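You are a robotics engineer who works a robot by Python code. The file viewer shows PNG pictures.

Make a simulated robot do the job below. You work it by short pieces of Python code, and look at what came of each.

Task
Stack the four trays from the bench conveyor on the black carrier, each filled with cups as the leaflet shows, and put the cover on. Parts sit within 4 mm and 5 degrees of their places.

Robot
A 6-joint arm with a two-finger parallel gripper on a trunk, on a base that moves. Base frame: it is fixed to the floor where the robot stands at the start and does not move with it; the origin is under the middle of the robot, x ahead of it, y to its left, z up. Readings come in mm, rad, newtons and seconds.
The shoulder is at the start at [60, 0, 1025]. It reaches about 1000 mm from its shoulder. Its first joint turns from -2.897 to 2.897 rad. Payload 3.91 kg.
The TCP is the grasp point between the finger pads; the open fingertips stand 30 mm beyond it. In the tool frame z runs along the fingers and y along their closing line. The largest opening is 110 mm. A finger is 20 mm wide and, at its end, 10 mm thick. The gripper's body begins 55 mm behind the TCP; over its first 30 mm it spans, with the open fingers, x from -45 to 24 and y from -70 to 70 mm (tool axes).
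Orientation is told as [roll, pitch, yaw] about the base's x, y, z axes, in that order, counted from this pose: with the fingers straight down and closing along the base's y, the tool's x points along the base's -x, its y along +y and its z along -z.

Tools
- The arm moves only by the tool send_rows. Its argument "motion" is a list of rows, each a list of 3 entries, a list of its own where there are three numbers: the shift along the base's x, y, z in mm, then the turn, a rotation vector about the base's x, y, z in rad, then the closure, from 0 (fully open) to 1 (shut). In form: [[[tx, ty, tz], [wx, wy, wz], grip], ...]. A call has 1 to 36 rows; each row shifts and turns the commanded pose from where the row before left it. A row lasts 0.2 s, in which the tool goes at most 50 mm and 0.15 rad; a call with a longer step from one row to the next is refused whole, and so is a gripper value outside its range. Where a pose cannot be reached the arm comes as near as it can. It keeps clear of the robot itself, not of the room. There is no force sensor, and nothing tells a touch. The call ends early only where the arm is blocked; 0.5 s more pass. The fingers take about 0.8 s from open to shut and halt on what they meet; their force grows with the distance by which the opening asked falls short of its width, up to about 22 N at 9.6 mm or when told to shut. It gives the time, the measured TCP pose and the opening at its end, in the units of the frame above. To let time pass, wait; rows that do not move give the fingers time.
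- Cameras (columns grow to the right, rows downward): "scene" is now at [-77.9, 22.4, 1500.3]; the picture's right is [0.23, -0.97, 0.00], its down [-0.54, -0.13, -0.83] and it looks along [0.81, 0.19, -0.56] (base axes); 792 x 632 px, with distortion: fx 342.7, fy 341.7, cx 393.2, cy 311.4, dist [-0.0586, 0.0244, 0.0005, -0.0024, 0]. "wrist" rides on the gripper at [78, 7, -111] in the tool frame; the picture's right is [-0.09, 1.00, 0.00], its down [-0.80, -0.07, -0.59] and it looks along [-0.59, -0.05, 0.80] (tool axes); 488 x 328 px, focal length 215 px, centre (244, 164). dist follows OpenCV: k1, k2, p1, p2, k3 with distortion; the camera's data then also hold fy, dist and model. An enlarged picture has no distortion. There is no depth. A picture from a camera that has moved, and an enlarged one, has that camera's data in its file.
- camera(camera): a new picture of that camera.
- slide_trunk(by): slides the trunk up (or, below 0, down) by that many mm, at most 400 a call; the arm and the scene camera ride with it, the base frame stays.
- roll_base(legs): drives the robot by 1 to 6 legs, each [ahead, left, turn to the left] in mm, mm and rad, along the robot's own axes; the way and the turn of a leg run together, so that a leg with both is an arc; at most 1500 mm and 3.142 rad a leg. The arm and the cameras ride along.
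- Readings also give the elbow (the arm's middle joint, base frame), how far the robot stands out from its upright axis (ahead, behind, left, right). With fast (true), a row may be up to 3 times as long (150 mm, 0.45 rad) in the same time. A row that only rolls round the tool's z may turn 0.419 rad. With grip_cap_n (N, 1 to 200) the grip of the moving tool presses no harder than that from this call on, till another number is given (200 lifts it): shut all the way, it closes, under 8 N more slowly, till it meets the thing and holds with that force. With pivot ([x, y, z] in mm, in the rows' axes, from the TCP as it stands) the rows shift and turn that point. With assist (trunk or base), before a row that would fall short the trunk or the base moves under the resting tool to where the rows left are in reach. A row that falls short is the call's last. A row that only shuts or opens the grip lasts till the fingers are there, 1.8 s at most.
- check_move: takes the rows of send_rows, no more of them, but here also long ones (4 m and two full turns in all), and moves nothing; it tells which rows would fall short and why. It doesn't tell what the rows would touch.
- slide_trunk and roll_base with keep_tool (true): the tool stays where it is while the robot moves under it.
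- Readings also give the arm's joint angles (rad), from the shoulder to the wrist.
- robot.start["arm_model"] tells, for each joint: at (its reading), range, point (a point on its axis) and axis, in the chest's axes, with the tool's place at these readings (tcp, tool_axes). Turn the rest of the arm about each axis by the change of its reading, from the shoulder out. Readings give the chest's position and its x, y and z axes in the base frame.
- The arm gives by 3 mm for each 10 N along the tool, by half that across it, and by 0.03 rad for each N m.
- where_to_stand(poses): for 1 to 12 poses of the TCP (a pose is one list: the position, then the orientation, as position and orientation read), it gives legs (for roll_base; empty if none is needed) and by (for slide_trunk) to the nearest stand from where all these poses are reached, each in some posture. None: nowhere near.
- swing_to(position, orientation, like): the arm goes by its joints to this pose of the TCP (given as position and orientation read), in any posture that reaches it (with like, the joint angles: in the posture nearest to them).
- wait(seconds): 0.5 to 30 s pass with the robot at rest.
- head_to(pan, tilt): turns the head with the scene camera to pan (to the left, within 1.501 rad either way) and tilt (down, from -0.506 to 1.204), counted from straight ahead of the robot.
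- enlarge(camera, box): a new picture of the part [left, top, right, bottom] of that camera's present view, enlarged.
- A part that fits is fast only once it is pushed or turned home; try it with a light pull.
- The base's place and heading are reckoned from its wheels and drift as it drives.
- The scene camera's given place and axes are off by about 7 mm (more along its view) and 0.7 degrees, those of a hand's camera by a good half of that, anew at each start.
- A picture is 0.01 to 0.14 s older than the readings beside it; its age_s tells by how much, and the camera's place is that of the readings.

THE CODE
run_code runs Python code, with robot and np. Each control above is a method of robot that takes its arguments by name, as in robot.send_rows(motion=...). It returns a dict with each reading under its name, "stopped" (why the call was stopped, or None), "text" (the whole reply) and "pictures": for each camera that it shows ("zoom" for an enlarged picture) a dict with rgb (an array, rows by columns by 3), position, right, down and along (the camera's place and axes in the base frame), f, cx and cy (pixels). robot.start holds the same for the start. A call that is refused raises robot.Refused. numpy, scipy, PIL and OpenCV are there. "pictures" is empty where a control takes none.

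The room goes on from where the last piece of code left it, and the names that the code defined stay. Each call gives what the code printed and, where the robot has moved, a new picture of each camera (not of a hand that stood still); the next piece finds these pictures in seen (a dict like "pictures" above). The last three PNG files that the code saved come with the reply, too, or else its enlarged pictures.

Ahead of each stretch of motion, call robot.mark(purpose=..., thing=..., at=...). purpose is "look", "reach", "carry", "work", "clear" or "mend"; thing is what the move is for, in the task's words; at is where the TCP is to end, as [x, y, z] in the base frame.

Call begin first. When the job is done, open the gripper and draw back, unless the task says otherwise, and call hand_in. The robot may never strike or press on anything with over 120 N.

Request:
begin()

```text
The code runs in /workdir/runs/start0.
t: 0.0
position: [57.5, 329.4, 1229.2]
orientation: [0.0, -0.001, -0.002]
grip_width: 109.9
joint angles: [-1.777, 0.021, 0.0, 1.47, 0.0, 1.651, 1.777]
elbow: [69.2, -38.8, 1456.7]
trunk travel left (down, up): [-440.0, 100.0]
robot x, y, heading: [-1.1, -1.9, 0.003]
stands out: [280.0, 280.0, 399.0, 280.0]
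chest position: [-0.3, 1.1, 1024.0]
chest axes: [[1.0, 0.0, 0.0006], [0.0, 1.0, -0.0006], [-0.0006, 0.0006, 1.0]]
head pan, tilt: [0.227, 0.592]
at 0 s; pictures: scene, wrist
```

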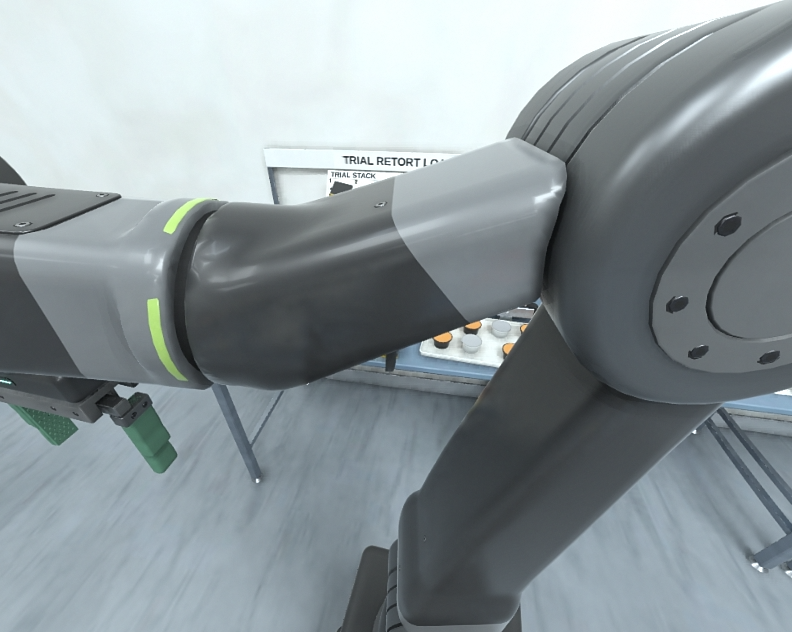

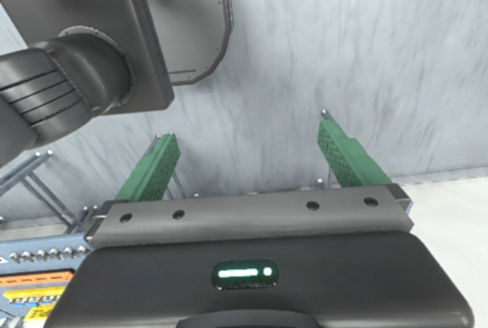

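```python
import pprint
s=robot.start
for k,v in s.items():
    if k not in('pictures','text'): print(k, v)
for k,p in s['pictures'].items():
    print(k,{a:b for a,b in p.items() if a!='rgb'})
print([m for m in dir(robot) if not m.startswith('_')])
from PIL import Image
r=robot.enlarge(camera='wrist',box=[0,200,150,328])
r=robot.enlarge(camera='scene',box=[380,280,560,400])
```

```text
stopped None
t 0.0
position [57.5, 329.4, 1229.2]
orientation [0.0, -0.001, -0.002]
grip_width 109.9
joint angles [-1.777, 0.021, 0.0, 1.47, 0.0, 1.651, 1.777]
elbow [69.2, -38.8, 1456.7]
trunk travel left (down, up) [-440.0, 100.0]
robot x, y, heading [-1.1, -1.9, 0.003]
stands out [280.0, 280.0, 399.0, 280.0]
chest position [-0.3, 1.1, 1024.0]
chest axes [[1.0, 0.0, 0.0006], [0.0, 1.0, -0.0006], [-0.0006, 0.0006, 1.0]]
head pan, tilt [0.227, 0.592]
arm_model {'at': [-1.77709, 0.02077, 0.0, 1.46992, 0.0, 1.65091, 1.77709], 'range': [[-2.86234, 2.86234], [-1.46608, 2.05949], [0.0, 0.0], [0.03491, 2.6529], [-2.86234, 2.86234], [-2.00713, 2.00713], [-3.00197, 3.00197]], 'point': [[60.5, -0.5, -179.9], [60.6, -0.6, 0.1], [60.1, 1.9, 129.1], [69.2, -41.1, 431.0], [44.8, 75.3, 390.5], [58.6, 327.4, 410.2], [58.6, 327.5, 340.2]], 'axis': [[-0.0006, 0.0006, -1.0], [-0.9788, -0.2048, 0.0004], [0.0, 0.0, 0.0], [-0.9788, -0.2048, 0.0004], [-0.2041, 0.9756, 0.0806], [-0.9788, -0.2048, 0.0004], [-0.0005, 0.0006, -1.0]], 'slides': [False, False, False, False, False, False, False], 'tcp': [58.5, 327.5, 205.2], 'tool_axes': [[-1.0, 0.0, 0.0005], [0.0, 1.0, 0.0006], [-0.0005, 0.0006, -1.0]]}
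scene {'position': array([ -77.9,   22.4, 1500.3]), 'right': array([ 2.252e-01, -9.743e-01,  7.000e-04]), 'down': array([-0.5435, -0.1263, -0.8298]), 'along': array([ 0.8086,  0.1865, -0.558 ]), 'f': 342.7, 'cx': 393.2, 'cy': 311.4, 'fy': 341.7, 'dist': array([-0.0586,  0.0244,  0.0005, -0.0024,  0.    ]), 'model': 'radial', 'age_s': 0.023}
wrist {'position': array([ -21. ,  335.6, 1341.4]), 'right': array([8.780e-02, 9.961e-01, 3.000e-04]), 'down': array([ 0.7995, -0.0706,  0.5964]), 'along': array([ 0.5942, -0.0522, -0.8026]), 'f': 215.0, 'cx': 244.0, 'cy': 164.0, 'age_s': 0.032}
['Refused', 'start']
at 0 s; pictures: 002_zoom.png, 003_zoom.png
```

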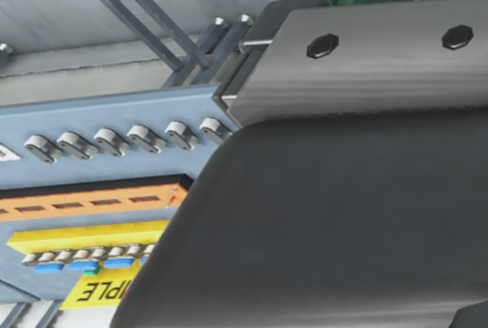

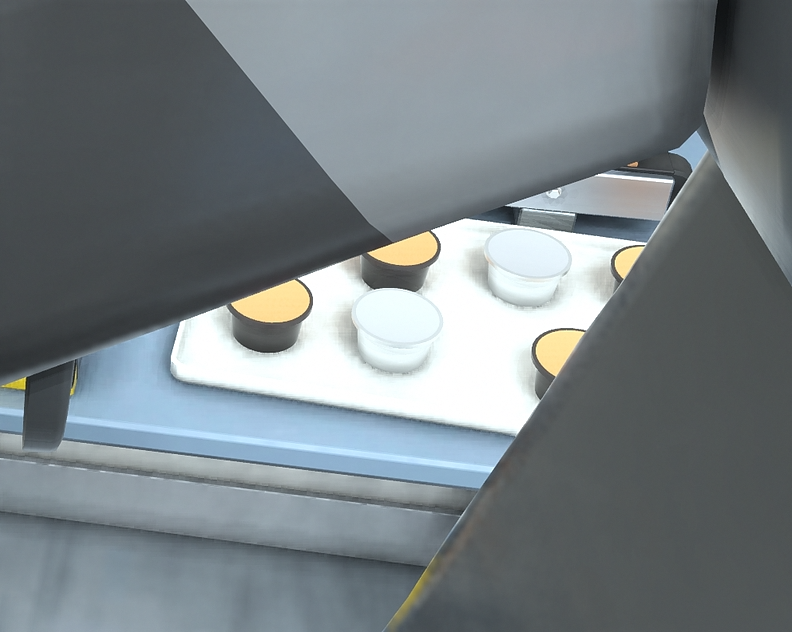

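```python
robot.mark(purpose="look",thing="the bench and room",at=[57.5,329.4,1229.2])
r=robot.head_to(pan=1.0,tilt=0.6)
print(r['text'])
```

```text
t: 1.5
position: [57.1, 329.2, 1228.9]
orientation: [-0.002, -0.002, -0.002]
grip_width: 109.9
joint angles: [-1.778, 0.021, 0.0, 1.471, 0.0, 1.651, 1.778]
elbow: [69.2, -38.8, 1456.7]
trunk travel left (down, up): [-440.0, 100.0]
robot x, y, heading: [-1.1, -1.9, 0.003]
stands out: [280.0, 280.0, 399.0, 280.0]
chest position: [-0.3, 1.2, 1024.0]
chest axes: [[1.0, 0.0, 0.0006], [0.0, 1.0, -0.0007], [-0.0006, 0.0007, 1.0]]
head pan, tilt: [0.998, 0.6]
at 2 s; pictures: scene, wrist
```

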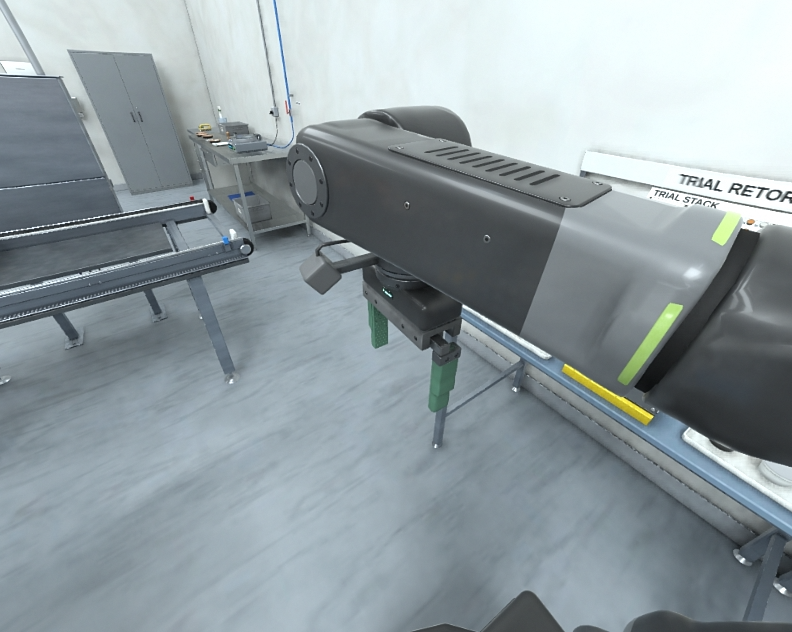

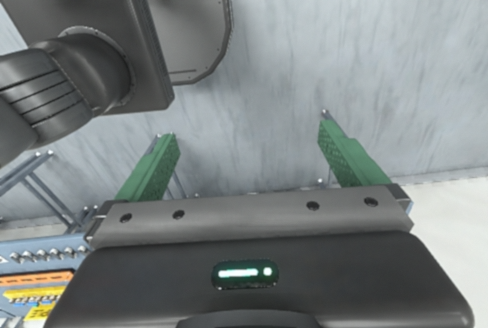

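```python
import numpy as np, cv2
from scipy.spatial.transform import Rotation as Rot
from PIL import Image
tgt=np.array([60,620,1030.]); p0=np.array(r['position'])
n=10
w=np.diff((1-np.cos(np.linspace(0,np.pi,n+1)))/2)
w=np.array([.5,1,1,1,1,1,1,1,1,.5]);w/=w.sum()
rows=[[list((tgt-p0)*a),[0,0,0],0] for a in w]
print(robot.check_move(motion=rows)['text'])
robot.mark(purpose="look",thing="the bench (arm out of the head camera's view)",at=list(tgt))
r=robot.send_rows(motion=rows)
r=robot.head_to(pan=0.0,tilt=0.6)
print(r['text'])
```

```text
every row is in reach
t: 5.6
position: [58.3, 619.3, 1028.6]
orientation: [-0.001, -0.001, 0.0]
grip_width: 109.9
joint angles: [-1.677, 0.798, 0.0, 0.988, 0.0, 1.356, 1.677]
elbow: [29.3, 271.7, 1361.5]
trunk travel left (down, up): [-440.0, 100.0]
robot x, y, heading: [-1.1, -1.9, 0.003]
stands out: [280.0, 280.0, 690.0, 280.0]
chest position: [0.3, 2.4, 1023.6]
chest axes: [[1.0, 0.0, 0.0007], [0.0, 1.0, -0.0022], [-0.0007, 0.0022, 1.0]]
head pan, tilt: [0.002, 0.6]
at 6 s; pictures: scene, wrist
```

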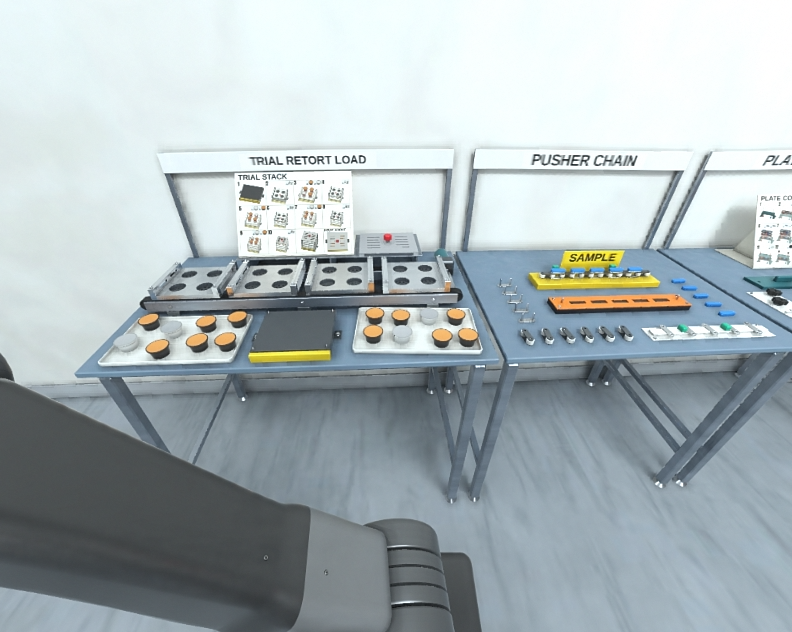

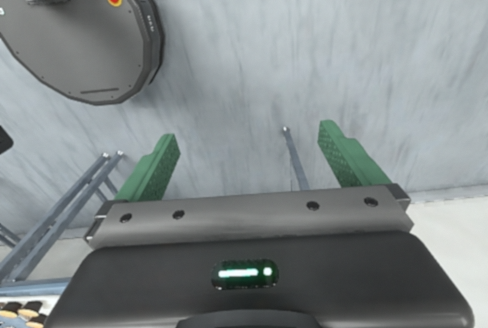

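```python
Z={}
Z['leaf0']=robot.enlarge(camera='scene',box=[228,165,360,262])['pictures']['zoom']
Z['a0']=robot.enlarge(camera='scene',box=[90,230,290,380])['pictures']['zoom']
Z['b0']=robot.enlarge(camera='scene',box=[290,220,490,380])['pictures']['zoom']
S0=seen['scene']
for k in Z: print({a:b for a,b in Z[k].items() if a!='rgb'})
print({a:b for a,b in S0.items() if a!='rgb'})
```

```text
{'position': array([ -75.9,    3.5, 1499.5]), 'right': array([ 0.0023, -1.    ,  0.0022]), 'down': array([-0.5643, -0.0031, -0.8255]), 'along': array([ 8.256e-01,  7.000e-04, -5.643e-01]), 'f': 2012.7, 'cx': 986.8, 'cy': 901.4, 'age_s': 0.048}
{'position': array([ -75.9,    3.5, 1499.5]), 'right': array([ 0.0023, -1.    ,  0.0022]), 'down': array([-0.5643, -0.0031, -0.8255]), 'along': array([ 8.256e-01,  7.000e-04, -5.643e-01]), 'f': 1305.9, 'cx': 1186.5, 'cy': 341.9, 'age_s': 0.048}
{'position': array([ -75.9,    3.5, 1499.5]), 'right': array([ 0.0023, -1.    ,  0.0022]), 'down': array([-0.5643, -0.0031, -0.8255]), 'along': array([ 8.256e-01,  7.000e-04, -5.643e-01]), 'f': 1338.3, 'cx': 407.5, 'cy': 361.5, 'age_s': 0.048}
{'position': array([ -75.9,    3.5, 1499.5]), 'right': array([ 0.0023, -1.    ,  0.0022]), 'down': array([-0.5643, -0.0031, -0.8255]), 'along': array([ 8.256e-01,  7.000e-04, -5.643e-01]), 'f': 342.7, 'cx': 393.2, 'cy': 311.4, 'fy': 341.7, 'dist': array([-0.0586,  0.0244,  0.0005, -0.0024,  0.    ]), 'model': 'radial', 'age_s': 0.048}
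at 6 s; pictures: 010_zoom.png, 011_zoom.png, 012_zoom.png
```

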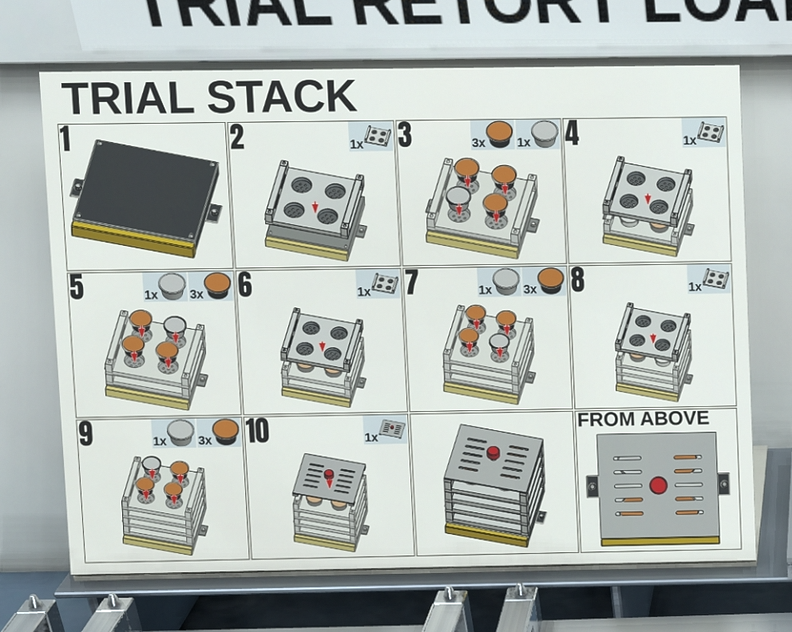

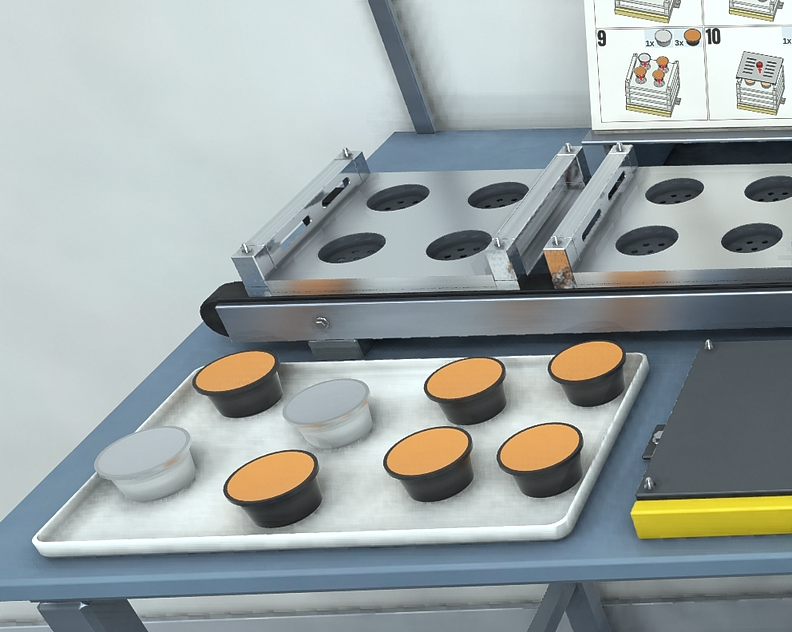

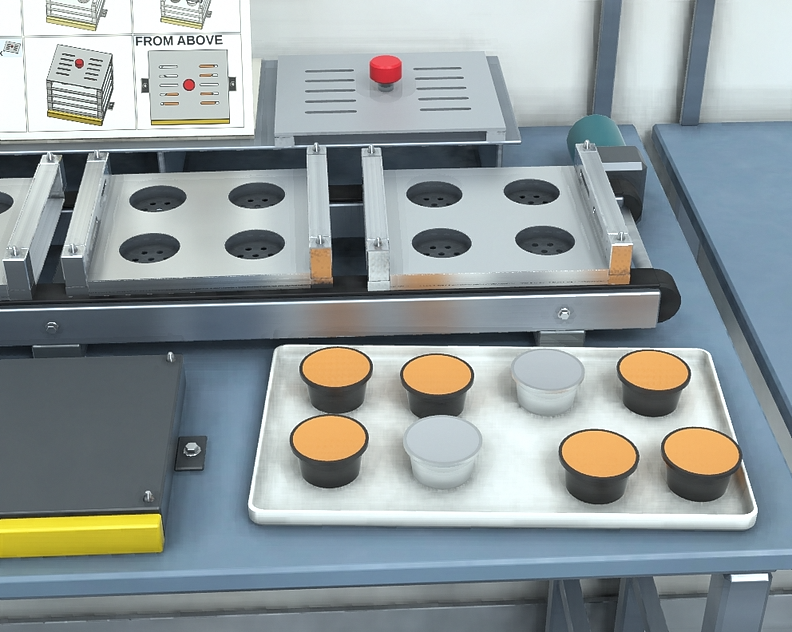

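```python
def ray(P,uv):
    uv=np.array(uv,float).reshape(-1,2)
    f=P['f'];fy=P.get('fy',f)
    if 'dist' in P and P['dist'] is not None:
        K=np.array([[f,0,P['cx']],[0,fy,P['cy']],[0,0,1.]])
        n=cv2.undistortPointsIter(uv.reshape(-1,1,2),K,np.array(P['dist'],float),None,None,(3,50,1e-9)).reshape(-1,2) if hasattr(cv2,'undistortPointsIter') else cv2.undistortPoints(uv.reshape(-1,1,2),K,np.array(P['dist'],float)).reshape(-1,2)
    else:
        n=np.c_[(uv[:,0]-P['cx'])/f,(uv[:,1]-P['cy'])/fy]
    d=n[:,:1]*P['right']+n[:,1:]*P['down']+P['along']
    return d/np.linalg.norm(d,axis=1,keepdims=True)
def onz(P,uv,z):
    d=ray(P,uv);o=np.array(P['position'])
    return (o+d*((z-o[2])/d[:,2:3])).squeeze()
def onx(P,uv,x):
    d=ray(P,uv);o=np.array(P['position'])
    return (o+d*((x-o[0])/d[:,0:1])).squeeze()
def proj(P,X):
    X=np.array(X,float).reshape(-1,3)-P['position']
    c=np.c_[X@P['right'],X@P['down'],X@P['along']]
    x=c[:,0]/c[:,2];y=c[:,1]/c[:,2]
    if 'dist' in P:
        k1,k2,p1,p2,k3=P['dist'];r2=x*x+y*y;g=1+k1*r2+k2*r2**2+k3*r2**3
        x,y=x*g+2*p1*x*y+p2*(r2+2*x*x), y*g+p1*(r2+2*y*y)+2*p2*x*y
    return np.c_[P['f']*x+P['cx'],P.get('fy',P['f'])*y+P['cy']].squeeze()
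np.set_printoptions(precision=1,suppress=True)
print(onz(S0,[[452,503],[475,500],[242,400],[431,392]],0))
for z in (750,800,850,900):
    print(z,onz(S0,[[75,374],[499,362],[455,252],[190,258]],z))
Z['c0']=robot.enlarge(camera='scene',box=[230,245,362,375])['pictures']['zoom']
Z['d0']=robot.enlarge(camera='scene',box=[400,340,540,520])['pictures']['zoom']
Z['e0']=robot.enlarge(camera='scene',box=[340,222,472,322])['pictures']['zoom']
```

```text
[[ 654.  -252.4    0. ]
 [ 666.  -354.3    0. ]
 [1222.   858.2   -0. ]
 [1290.6 -215.6    0. ]]
750 [[ 668.9  994.1  750. ]
 [ 734.  -336.2  750. ]
 [1575.2 -318.1  750. ]
 [1501.4 1044.1  750. ]]
800 [[ 619.3  928.   800. ]
 [ 679.9 -313.5  800. ]
 [1465.1 -296.6  800. ]
 [1396.1  974.7  800. ]]
850 [[ 569.6  861.9  850. ]
 [ 625.9 -290.9  850. ]
 [1354.9 -275.2  850. ]
 [1290.9  905.3  850. ]]
900 [[ 519.9  795.8  900. ]
 [ 571.9 -268.2  900. ]
 [1244.8 -253.7  900. ]
 [1185.7  835.9  900. ]]
at 6 s; pictures: 013_zoom.png, 014_zoom.png, 015_zoom.png
```

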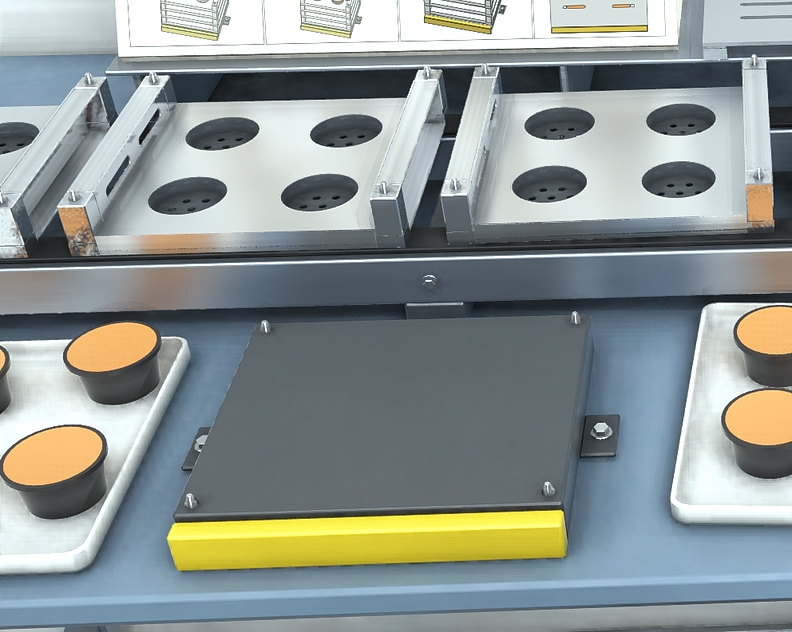

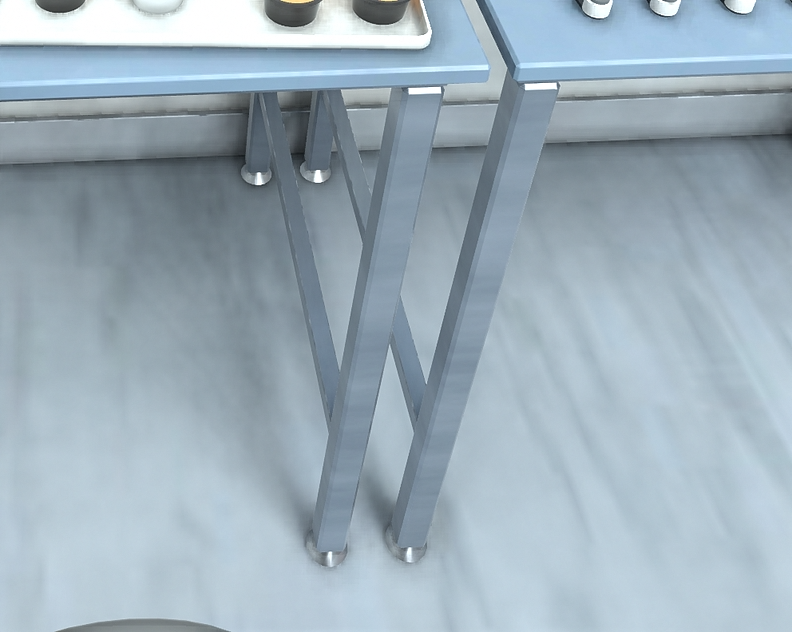

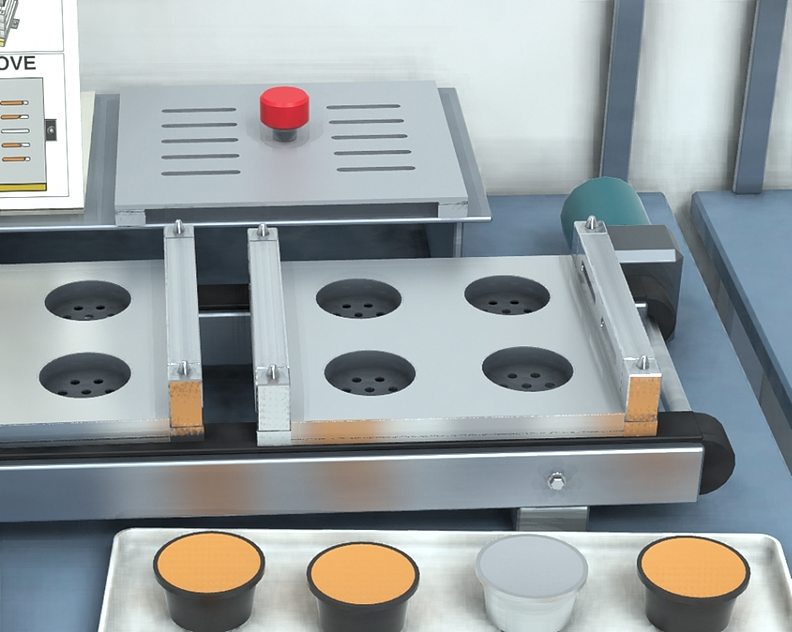

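```python
print('carrier pins',onz(Z['c0'],[[191,503],[548,491],[575,320],[265,329]],882))
print('tray2 pockets',onz(Z['c0'],[[187,196],[319,191],[346,130],[222,133]],935))
print('tray3 pockets',onz(Z['c0'],[[549,184],[678,179],[681,119],[559,123]],935))
print('tray4 pockets',onz(Z['e0'],[[370,373],[528,369],[507,295],[358,299]],935))
print('tray1 pockets',onz(Z['a0'],[[351,248],[459,244],[499,195],[398,197]],935))
print('cover',onz(Z['e0'],[[115,204],[467,201],[435,81],[121,86]],985), onz(Z['e0'],[285,95],1020))
print('cupsL',onz(Z['a0'],[[143,449],[271,474],[428,449],[540,445],[236,371],[326,399],[464,377],[587,358]],888))
print('cupsR',onz(Z['b0'],[[329,437],[442,437],[598,452],[701,449],[336,367],[437,372],[547,368],[653,368]],888))
print(onz(Z['e0'],[[325,373],[415,373]],935), onz(Z['b0'],[[290,437],[369,437]],888))
```

```text
carrier pins [[642.6 391.  882. ]
 [654.2 188.1 882. ]
 [830.2 198.6 882. ]
 [818.5 402.1 882. ]]
tray2 pockets [[902.  470.2 935. ]
 [909.4 381.7 935. ]
 [999.4 386.9 935. ]
 [994.1 476.3 935. ]]
tray3 pockets [[ 920.2  224.9  935. ]
 [ 927.8  136.   935. ]
 [1018.5  142.5  935. ]
 [1011.5  232.2  935. ]]
tray4 pockets [[ 930.3  -24.6  935. ]
 [ 935.5 -114.   935. ]
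 [1026.3 -108.8  935. ]
 [1020.5  -19.1  935. ]]
tray1 pockets [[888.1 717.8 935. ]
 [895.4 629.  935. ]
 [984.6 633.6 935. ]
 [980.2 723.8 935. ]]
cover [[1045.1  125.8  985. ]
 [1050.8  -84.   985. ]
 [1242.8  -73.5  985. ]
 [1232.1  137.6  985. ]] [1129.1   25.7 1020. ]
cupsL [[674.3 774.9 888. ]
 [646.3 664.1 888. ]
 [675.3 564.8 888. ]
 [680.4 484.  888. ]
 [773.2 765.9 888. ]
 [736.3 673.6 888. ]
 [766.  579.8 888. ]
 [792.8 492.  888. ]]
cupsR [[ 718.4   62.7  888. ]
 [ 718.8  -21.8  888. ]
 [ 701.3 -136.5  888. ]
 [ 705.3 -213.1  888. ]
 [ 810.6   61.8  888. ]
 [ 804.   -19.4  888. ]
 [ 810.1 -108.   888. ]
 [ 810.6 -193.3  888. ]]
[[930.2   0.7 935. ]
 [930.5 -50.  935. ]] [[718.2  91.9 888. ]
 [718.5  32.8 888. ]]
at 6 s; pictures: none, as the robot has not moved
```

```python
poses=[[1138,27,1030,0,0,0.06],[1138,27,1100,0,0,0.06],[937,676,960,0,0,0.84],[978,-66,960,0,0,-0.72],[646,664,900,0,0,0.06],[705,-213,900,0,0,0.06],[690,290,920,0,0,0.06],[736,295,1200,0,0,0.06],[674,775,900,0,0,0.06]]
print(robot.where_to_stand(poses=poses)['text'])
AM=robot.start['arm_model']
def fk(q):
    R=np.eye(3);t=np.zeros(3);pts=[]
    for i in range(7):
        a=np.array(AM['axis'][i]);p=np.array(AM['point'][i])
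        pts.append(R@p+t)
        if np.linalg.norm(a)<.5: continue
        Ri=Rot.from_rotvec(a/np.linalg.norm(a)*(q[i]-AM['at'][i])).as_matrix()
        t=R@(p-Ri@p)+t;R=R@Ri
    return R@np.array(AM['tcp'])+t, R@np.array(AM['tool_axes']).T, np.array(pts)
R0=np.diag([-1.,1,-1])
def oriR(o): return Rot.from_euler('xyz',o).as_matrix()@R0
from scipy.optimize import least_squares
def ik(p,R,q0=None):
    if q0 is None:
        az=np.arctan2(p[1],p[0]-60);q0=[-az,.6,0,1.2,0,1.3,az]
    idx=[0,1,3,4,5,6];lo=np.array([AM['range'][i][0] for i in idx]);hi=np.array([AM['range'][i][1] for i in idx])
    def f(x):
        q=np.zeros(7);q[idx]=x;a,b,_=fk(q)
        return np.r_[a-p,300*Rot.from_matrix(b@R.T).as_rotvec()]
    s=least_squares(f,np.clip(np.array(q0)[idx],lo+1e-3,hi-1e-3),bounds=(lo,hi))
    q=np.zeros(7);q[idx]=s.x
    return q,np.linalg.norm(s.fun)
np.set_printoptions(precision=2,suppress=True)
for bx,by in [(300,200),(340,200),(360,220),(380,250)]:
    print('base',bx,by)
    Rb=Rot.from_euler('z',0.06).as_matrix()
    for P in poses:
        p=Rb.T@(np.array(P[:3])-[bx,by,1024]);q,e=ik(p,Rb.T@oriR(P[3:]))
        print(P[:3],q,round(e,1),fk(q)[2][3]+[0,0,1024])
```

```text
legs: [[675.0, 150.0, 0.0]]
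by: -100.0
base 300 200
[1138, 27, 1030] [ 0.2   1.29  0.    0.03 -0.01  1.76 -0.2 ] 28.1 [ 452.61  -78.88 1190.24]
[1138, 27, 1100] [ 0.19  1.21  0.    0.03 -0.01  1.81 -0.2 ] 45.5 [ 437.89  -75.03 1222.89]
[937, 676, 960] [-0.71  1.21  0.    0.39 -0.    1.55 -0.07] 0.0 [ 350.77  251.07 1223.75]
[978, -66, 960] [ 0.37  0.99  0.    0.82 -0.    1.33  0.41] 0.0 [ 370.71 -122.32 1300.54]
[646, 664, 900] [-1.08  0.81  0.    1.39 -0.    0.94  1.08] 0.0 [ 191.89  242.76 1357.16]
[705, -213, 900] [ 0.82  0.8   0.    1.4   0.    0.94 -0.82] 0.0 [ 248.84 -201.52 1358.16]
[690, 290, 920] [-0.39  0.45  0.    2.   -0.    0.7   0.39] 0.0 [ 191.7    53.13 1433.15]
[736, 295, 1200] [-0.35  0.16  0.    1.41 -0.    1.57  0.35] 0.0 [  80.61    6.43 1456.47]
[674, 775, 900] [-1.11  1.01  0.    0.97 -0.    1.16  1.11] 0.0 [ 211.4   302.45 1293.94]
base 340 200
[1138, 27, 1030] [ 0.21  1.25  0.    0.1  -0.    1.79 -0.21] 0.0 [ 445.21  -81.85 1205.42]
[1138, 27, 1100] [ 0.21  1.2   0.    0.03 -0.    1.88 -0.21] 14.9 [ 434.5   -78.78 1227.79]
[937, 676, 960] [-0.75  1.11  0.    0.6  -0.    1.44 -0.03] 0.0 [ 324.46  246.99 1261.74]
[978, -66, 960] [ 0.39  0.91  0.    0.99 -0.    1.24  0.39] 0.0 [ 345.68 -118.97 1327.61]
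[646, 664, 900] [-1.15  0.78  0.    1.46 -0.    0.91  1.15] 0.0 [ 170.01  241.15 1366.12]
[705, -213, 900] [ 0.87  0.76  0.    1.48  0.    0.9  -0.87] 0.0 [ 228.89 -200.84 1369.04]
[690, 290, 920] [-0.45  0.39  0.    2.1  -0.    0.65  0.45] 0.0 [ 165.07   49.5  1441.19]
[736, 295, 1200] [-0.4   0.07  0.    1.5  -0.    1.57  0.4 ] 0.0 [  43.99   -7.85 1456.6 ]
[674, 775, 900] [-1.17  0.98  0.    1.04 -0.    1.12  1.17] 0.0 [ 189.44  301.17 1306.46]
base 360 220
[1138, 27, 1030] [ 0.24  1.17  0.    0.26 -0.    1.71 -0.24] 0.0 [ 427.29  -89.92 1236.14]
[1138, 27, 1100] [ 0.24  1.19  0.    0.03 -0.    1.91 -0.24] 3.5 [ 430.84  -90.58 1229.6 ]
[937, 676, 960] [-0.76  1.03  0.    0.75 -0.    1.36 -0.02] 0.0 [ 309.92  233.86 1289.18]
[978, -66, 960] [ 0.43  0.89  0.    1.03 -0.    1.23  0.35] 0.0 [ 335.11 -127.95 1333.66]
[646, 664, 900] [-1.17  0.73  0.    1.55 -0.    0.86  1.17] 0.0 [ 158.41  229.75 1377.32]
[705, -213, 900] [ 0.93  0.77  0.    1.46  0.    0.9  -0.93] 0.0 [ 219.35 -212.05 1366.87]
[690, 290, 920] [-0.42  0.35  0.    2.17 -0.    0.63  0.42] 0.0 [ 150.74   39.44 1445.6 ]
[736, 295, 1200] [-0.37  0.02  0.    1.55 -0.    1.57  0.37] 0.0 [  20.46  -16.35 1454.83]
[674, 775, 900] [-1.19  0.92  0.    1.15 -0.    1.07  1.19] 0.0 [ 177.76  289.75 1323.04]
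base 380 250
[1138, 27, 1030] [ 0.28  1.13  0.    0.35 -0.    1.66 -0.28] 0.0 [ 413.1  -103.62 1253.31]
[1138, 27, 1100] [ 0.28  1.15  0.    0.12 -0.    1.87 -0.28] 0.0 [ 417.25 -104.82 1246.23]
[937, 676, 960] [-0.75  0.94  0.    0.92 -0.    1.28 -0.03] 0.0 [ 294.85  215.58 1317.  ]
[978, -66, 960] [ 0.49  0.88  0.    1.04 -0.    1.22  0.29] 0.0 [ 325.72 -142.42 1335.55]
[646, 664, 900] [-1.19  0.68  0.    1.66 -0.    0.8   1.19] 0.0 [ 146.46  212.96 1390.72]
[705, -213, 900] [ 0.99  0.8   0.    1.41  0.    0.93 -0.99] 0.0 [ 209.84 -229.11 1360.13]
[690, 290, 920] [-0.35  0.3   0.    2.24 -0.    0.6   0.35] 0.0 [ 135.81   26.48 1449.54]
[736, 295, 1200] [-0.3  -0.05  0.    1.61 -0.    1.58  0.3 ] 0.0 [  -5.49  -21.46 1451.4 ]
[674, 775, 900] [-1.2   0.86  0.    1.29 -0.    1.    1.2 ] 0.0 [ 165.78  272.98 1342.66]
at 6 s; pictures: scene, wrist
```

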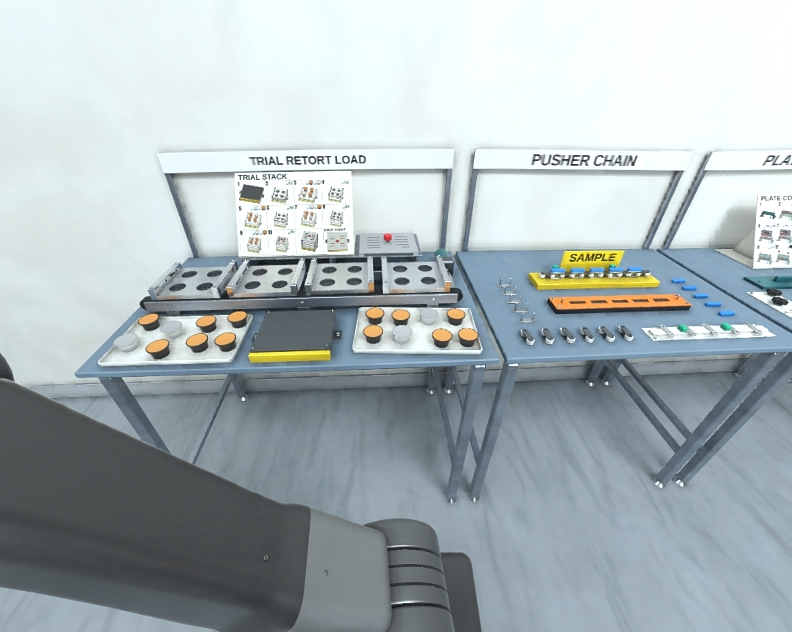

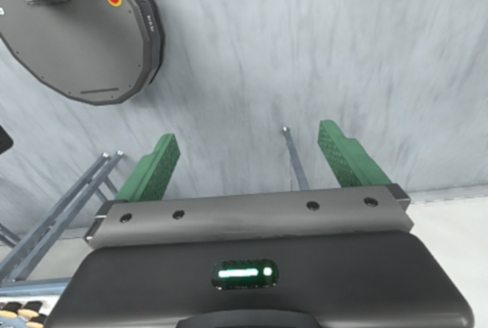

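```python
W0=robot.start['pictures']['wrist']
for z in (800,845,870):
    print(z,onz(W0,[[172,100],[163,111],[147,0],[130,65],[100,117]],z))
W1=seen['wrist']
for z in (200,300):
    print(z,onz(W1,[[160,50],[110,103],[150,0]],z))
Image.fromarray(W0['rgb']).resize((1464,984),Image.BICUBIC).save('w0.png')
```

```text
800 [[159.5  134.14 800.  ]
 [186.52 101.84 800.  ]
 [-44.79 142.85 800.  ]
 [ 69.2   60.29 800.  ]
 [188.22 -72.79 800.  ]]
845 [[144.5  150.88 845.  ]
 [169.27 121.27 845.  ]
 [-42.81 158.87 845.  ]
 [ 61.71  83.18 845.  ]
 [170.83 -38.85 845.  ]]
870 [[136.16 160.18 870.  ]
 [159.69 132.06 870.  ]
 [-41.71 167.77 870.  ]
 [ 57.54  95.89 870.  ]
 [161.17 -19.99 870.  ]]
200 [[ 94.   285.76 200.  ]
 [282.61  -6.92 200.  ]
 [-60.82 300.76 200.  ]]
300 [[ 81.86 322.   300.  ]
 [250.43  60.42 300.  ]
 [-56.5  335.41 300.  ]]
at 6 s; pictures: w0.png
```

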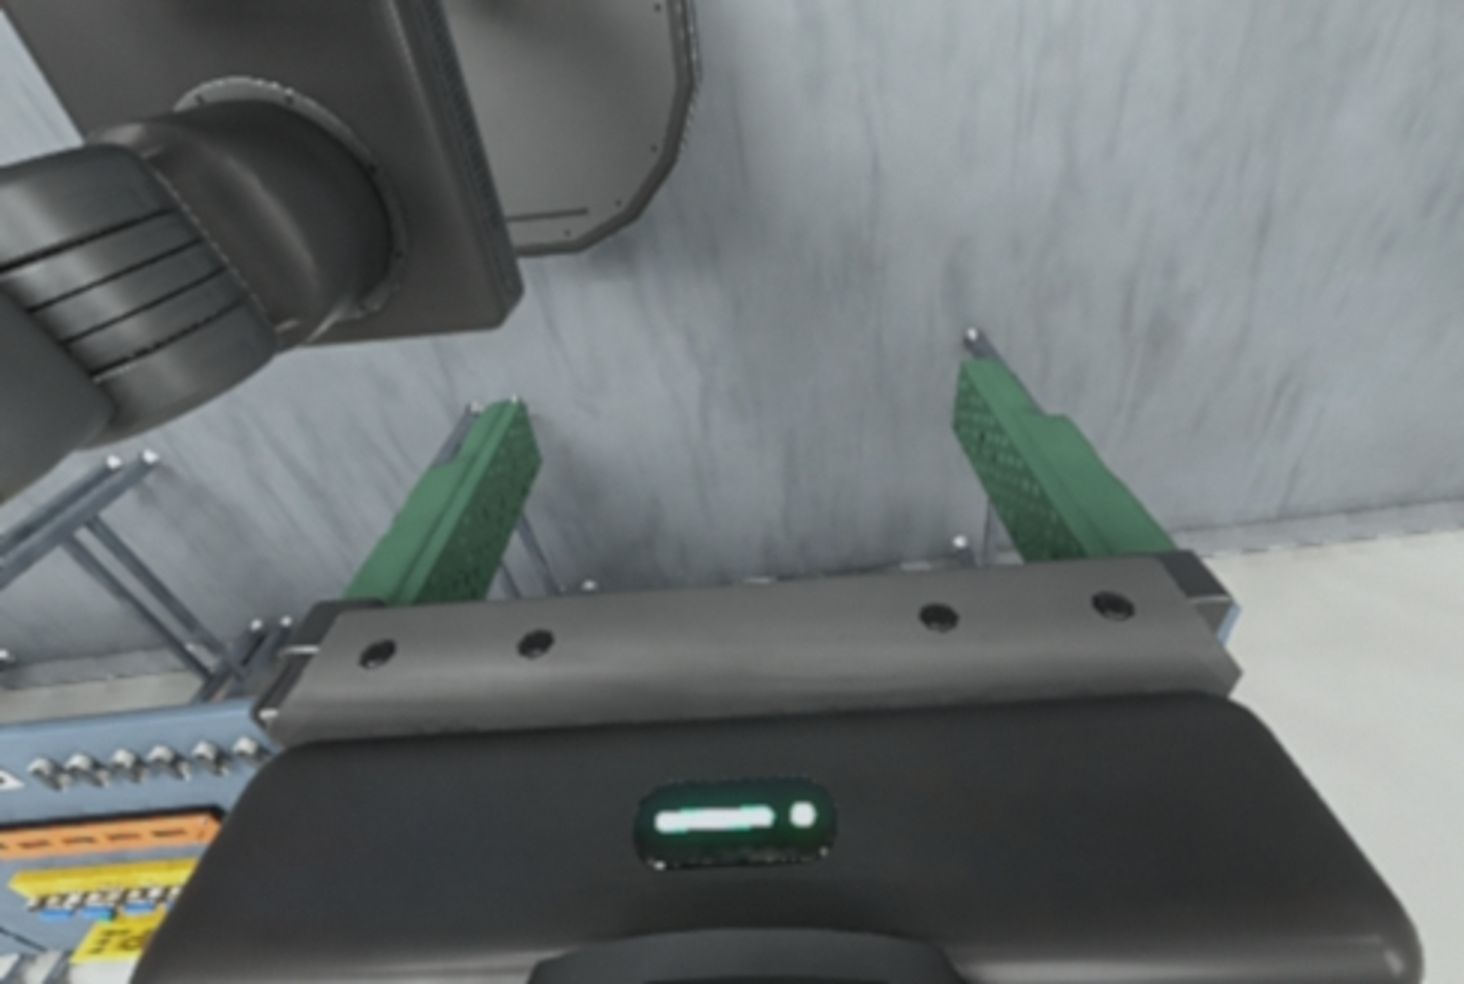

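```python
robot.mark(purpose="reach",thing="the bench with the trays and the carrier",at=[371,850,1029])
r=robot.roll_base(legs=[[357,221,0.057]])
print(r['text'])
r=robot.head_to(pan=0.0,tilt=0.85)
print(r['text'])
```

```text
t: 8.1
position: [377.6, 861.4, 1029.3]
orientation: [-0.002, 0.001, 0.058]
grip_width: 109.9
joint angles: [-1.677, 0.794, 0.0, 0.991, 0.0, 1.356, 1.677]
elbow: [372.1, 509.7, 1362.0]
trunk travel left (down, up): [-440.0, 100.0]
robot x, y, heading: [356.3, 240.9, 0.067]
stands out: [280.0, 280.0, 690.0, 280.0]
chest position: [355.5, 242.6, 1023.7]
chest axes: [[0.9982, 0.0594, -0.0005], [-0.0594, 0.9982, -0.0029], [0.0003, 0.0029, 1.0]]
head pan, tilt: [0.002, 0.6]
t: 9.2
position: [376.8, 860.9, 1029.2]
orientation: [-0.002, 0.0, 0.058]
grip_width: 109.9
joint angles: [-1.677, 0.798, 0.0, 0.988, 0.0, 1.356, 1.677]
elbow: [367.7, 509.6, 1360.8]
trunk travel left (down, up): [-440.0, 100.0]
robot x, y, heading: [354.5, 236.2, 0.055]
stands out: [280.0, 280.0, 690.0, 280.0]
chest position: [354.2, 240.9, 1024.6]
chest axes: [[0.9982, 0.0593, 0.0007], [-0.0593, 0.9982, -0.0022], [-0.0008, 0.0021, 1.0]]
head pan, tilt: [0.0, 0.848]
at 9 s; pictures: scene, wrist
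```

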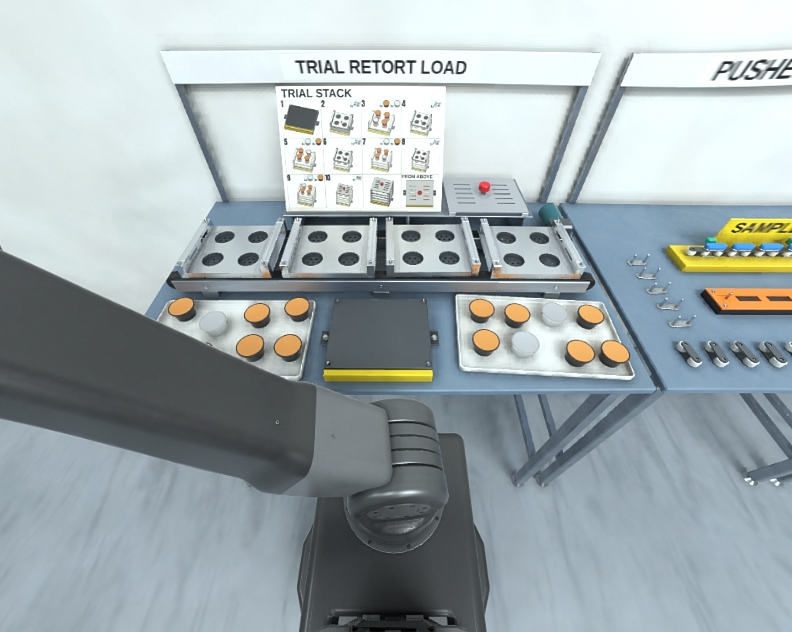

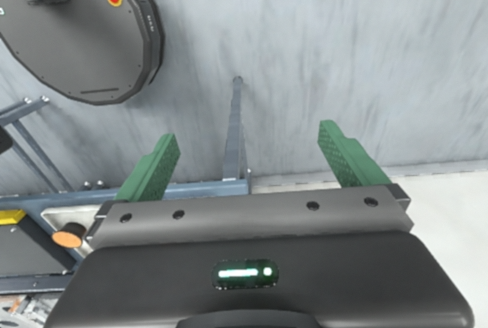

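```python
S1=seen['scene']
def zoom(cam,box,key=None):
    P=robot.enlarge(camera=cam,box=[int(b) for b in box])['pictures']['zoom']
    if key: Z[key]=P
    return P
zoom('scene',[275,92,365,164],'l1');zoom('scene',[360,92,450,164],'l2');zoom('scene',[278,138,446,214],'l3');
```

```text
at 9 s; pictures: 021_zoom.png, 022_zoom.png, 023_zoom.png
```

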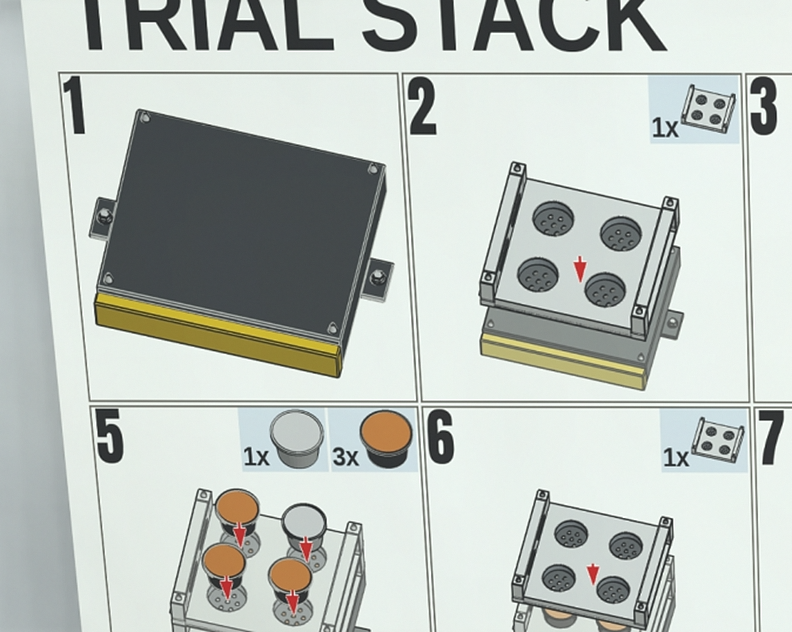

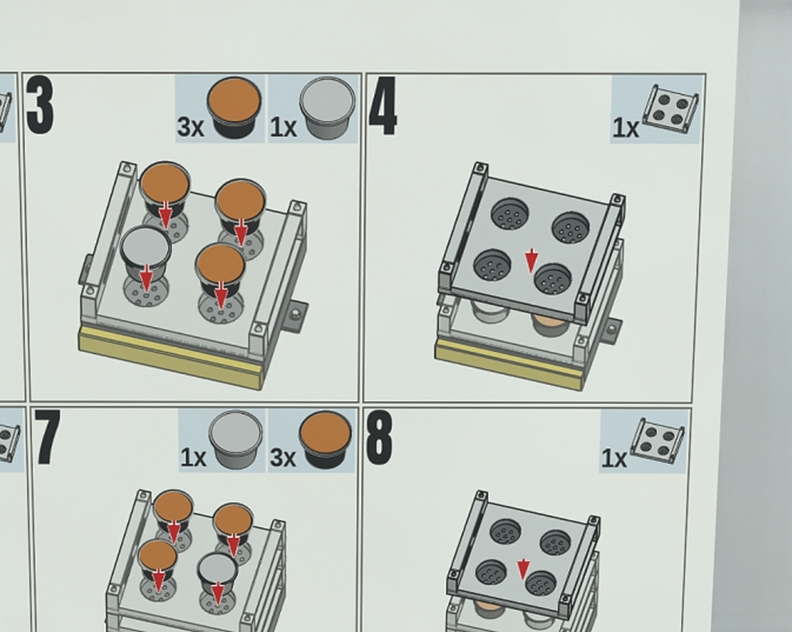

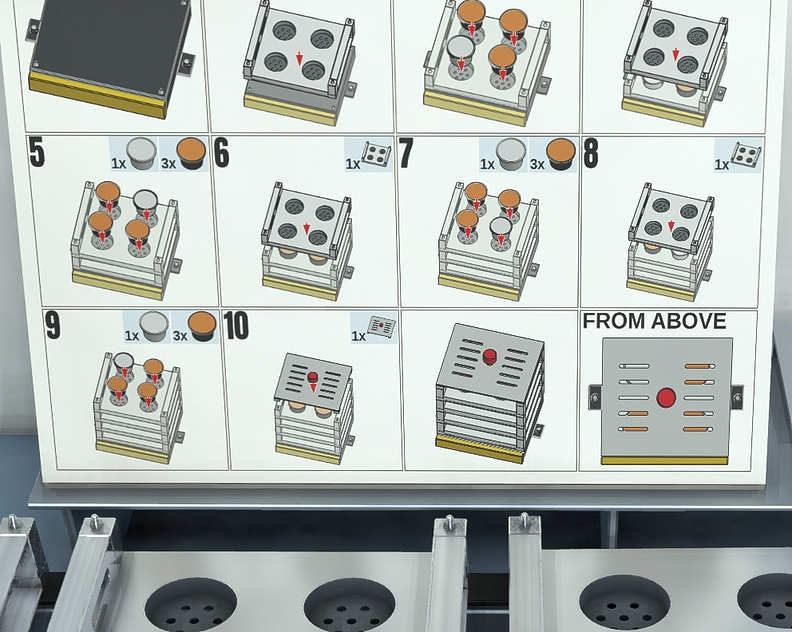

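```python
zoom('scene',[314,285,446,390],'car1');zoom('scene',[265,200,397,305],'t2');zoom('scene',[370,200,502,305],'t3');
```

```text
at 9 s; pictures: 024_zoom.png, 025_zoom.png, 026_zoom.png
```

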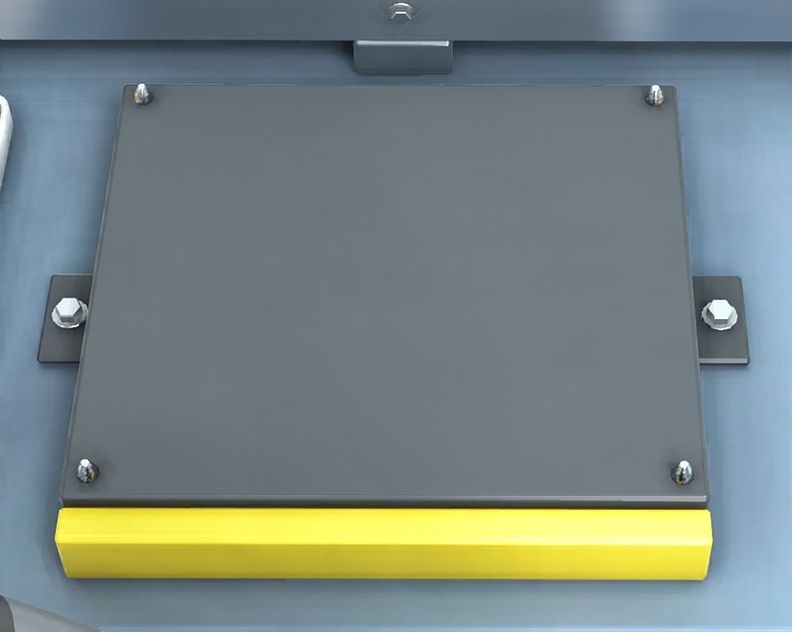

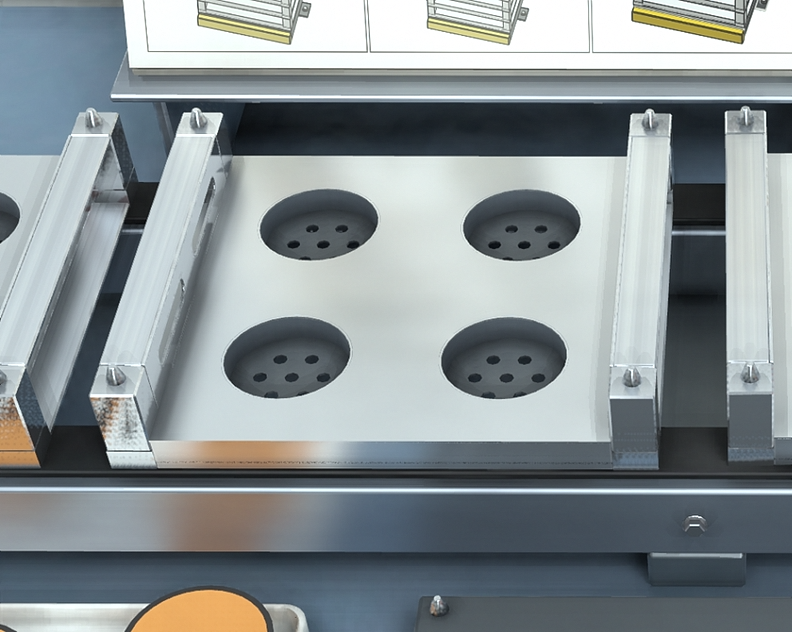

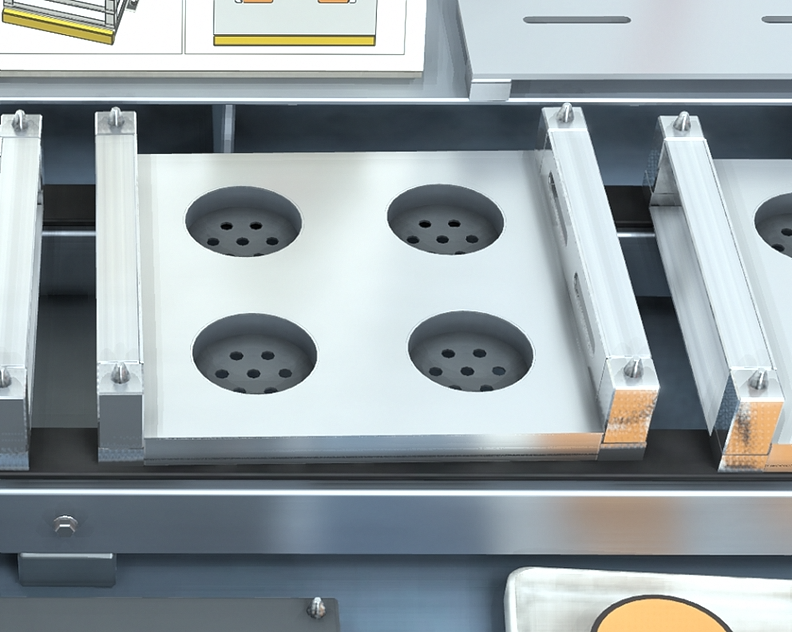

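```python
zoom('scene',[163,200,295,305],'t1');zoom('scene',[468,200,600,305],'t4');zoom('scene',[420,150,552,255],'cov');
```

```text
at 9 s; pictures: 027_zoom.png, 028_zoom.png, 029_zoom.png
```

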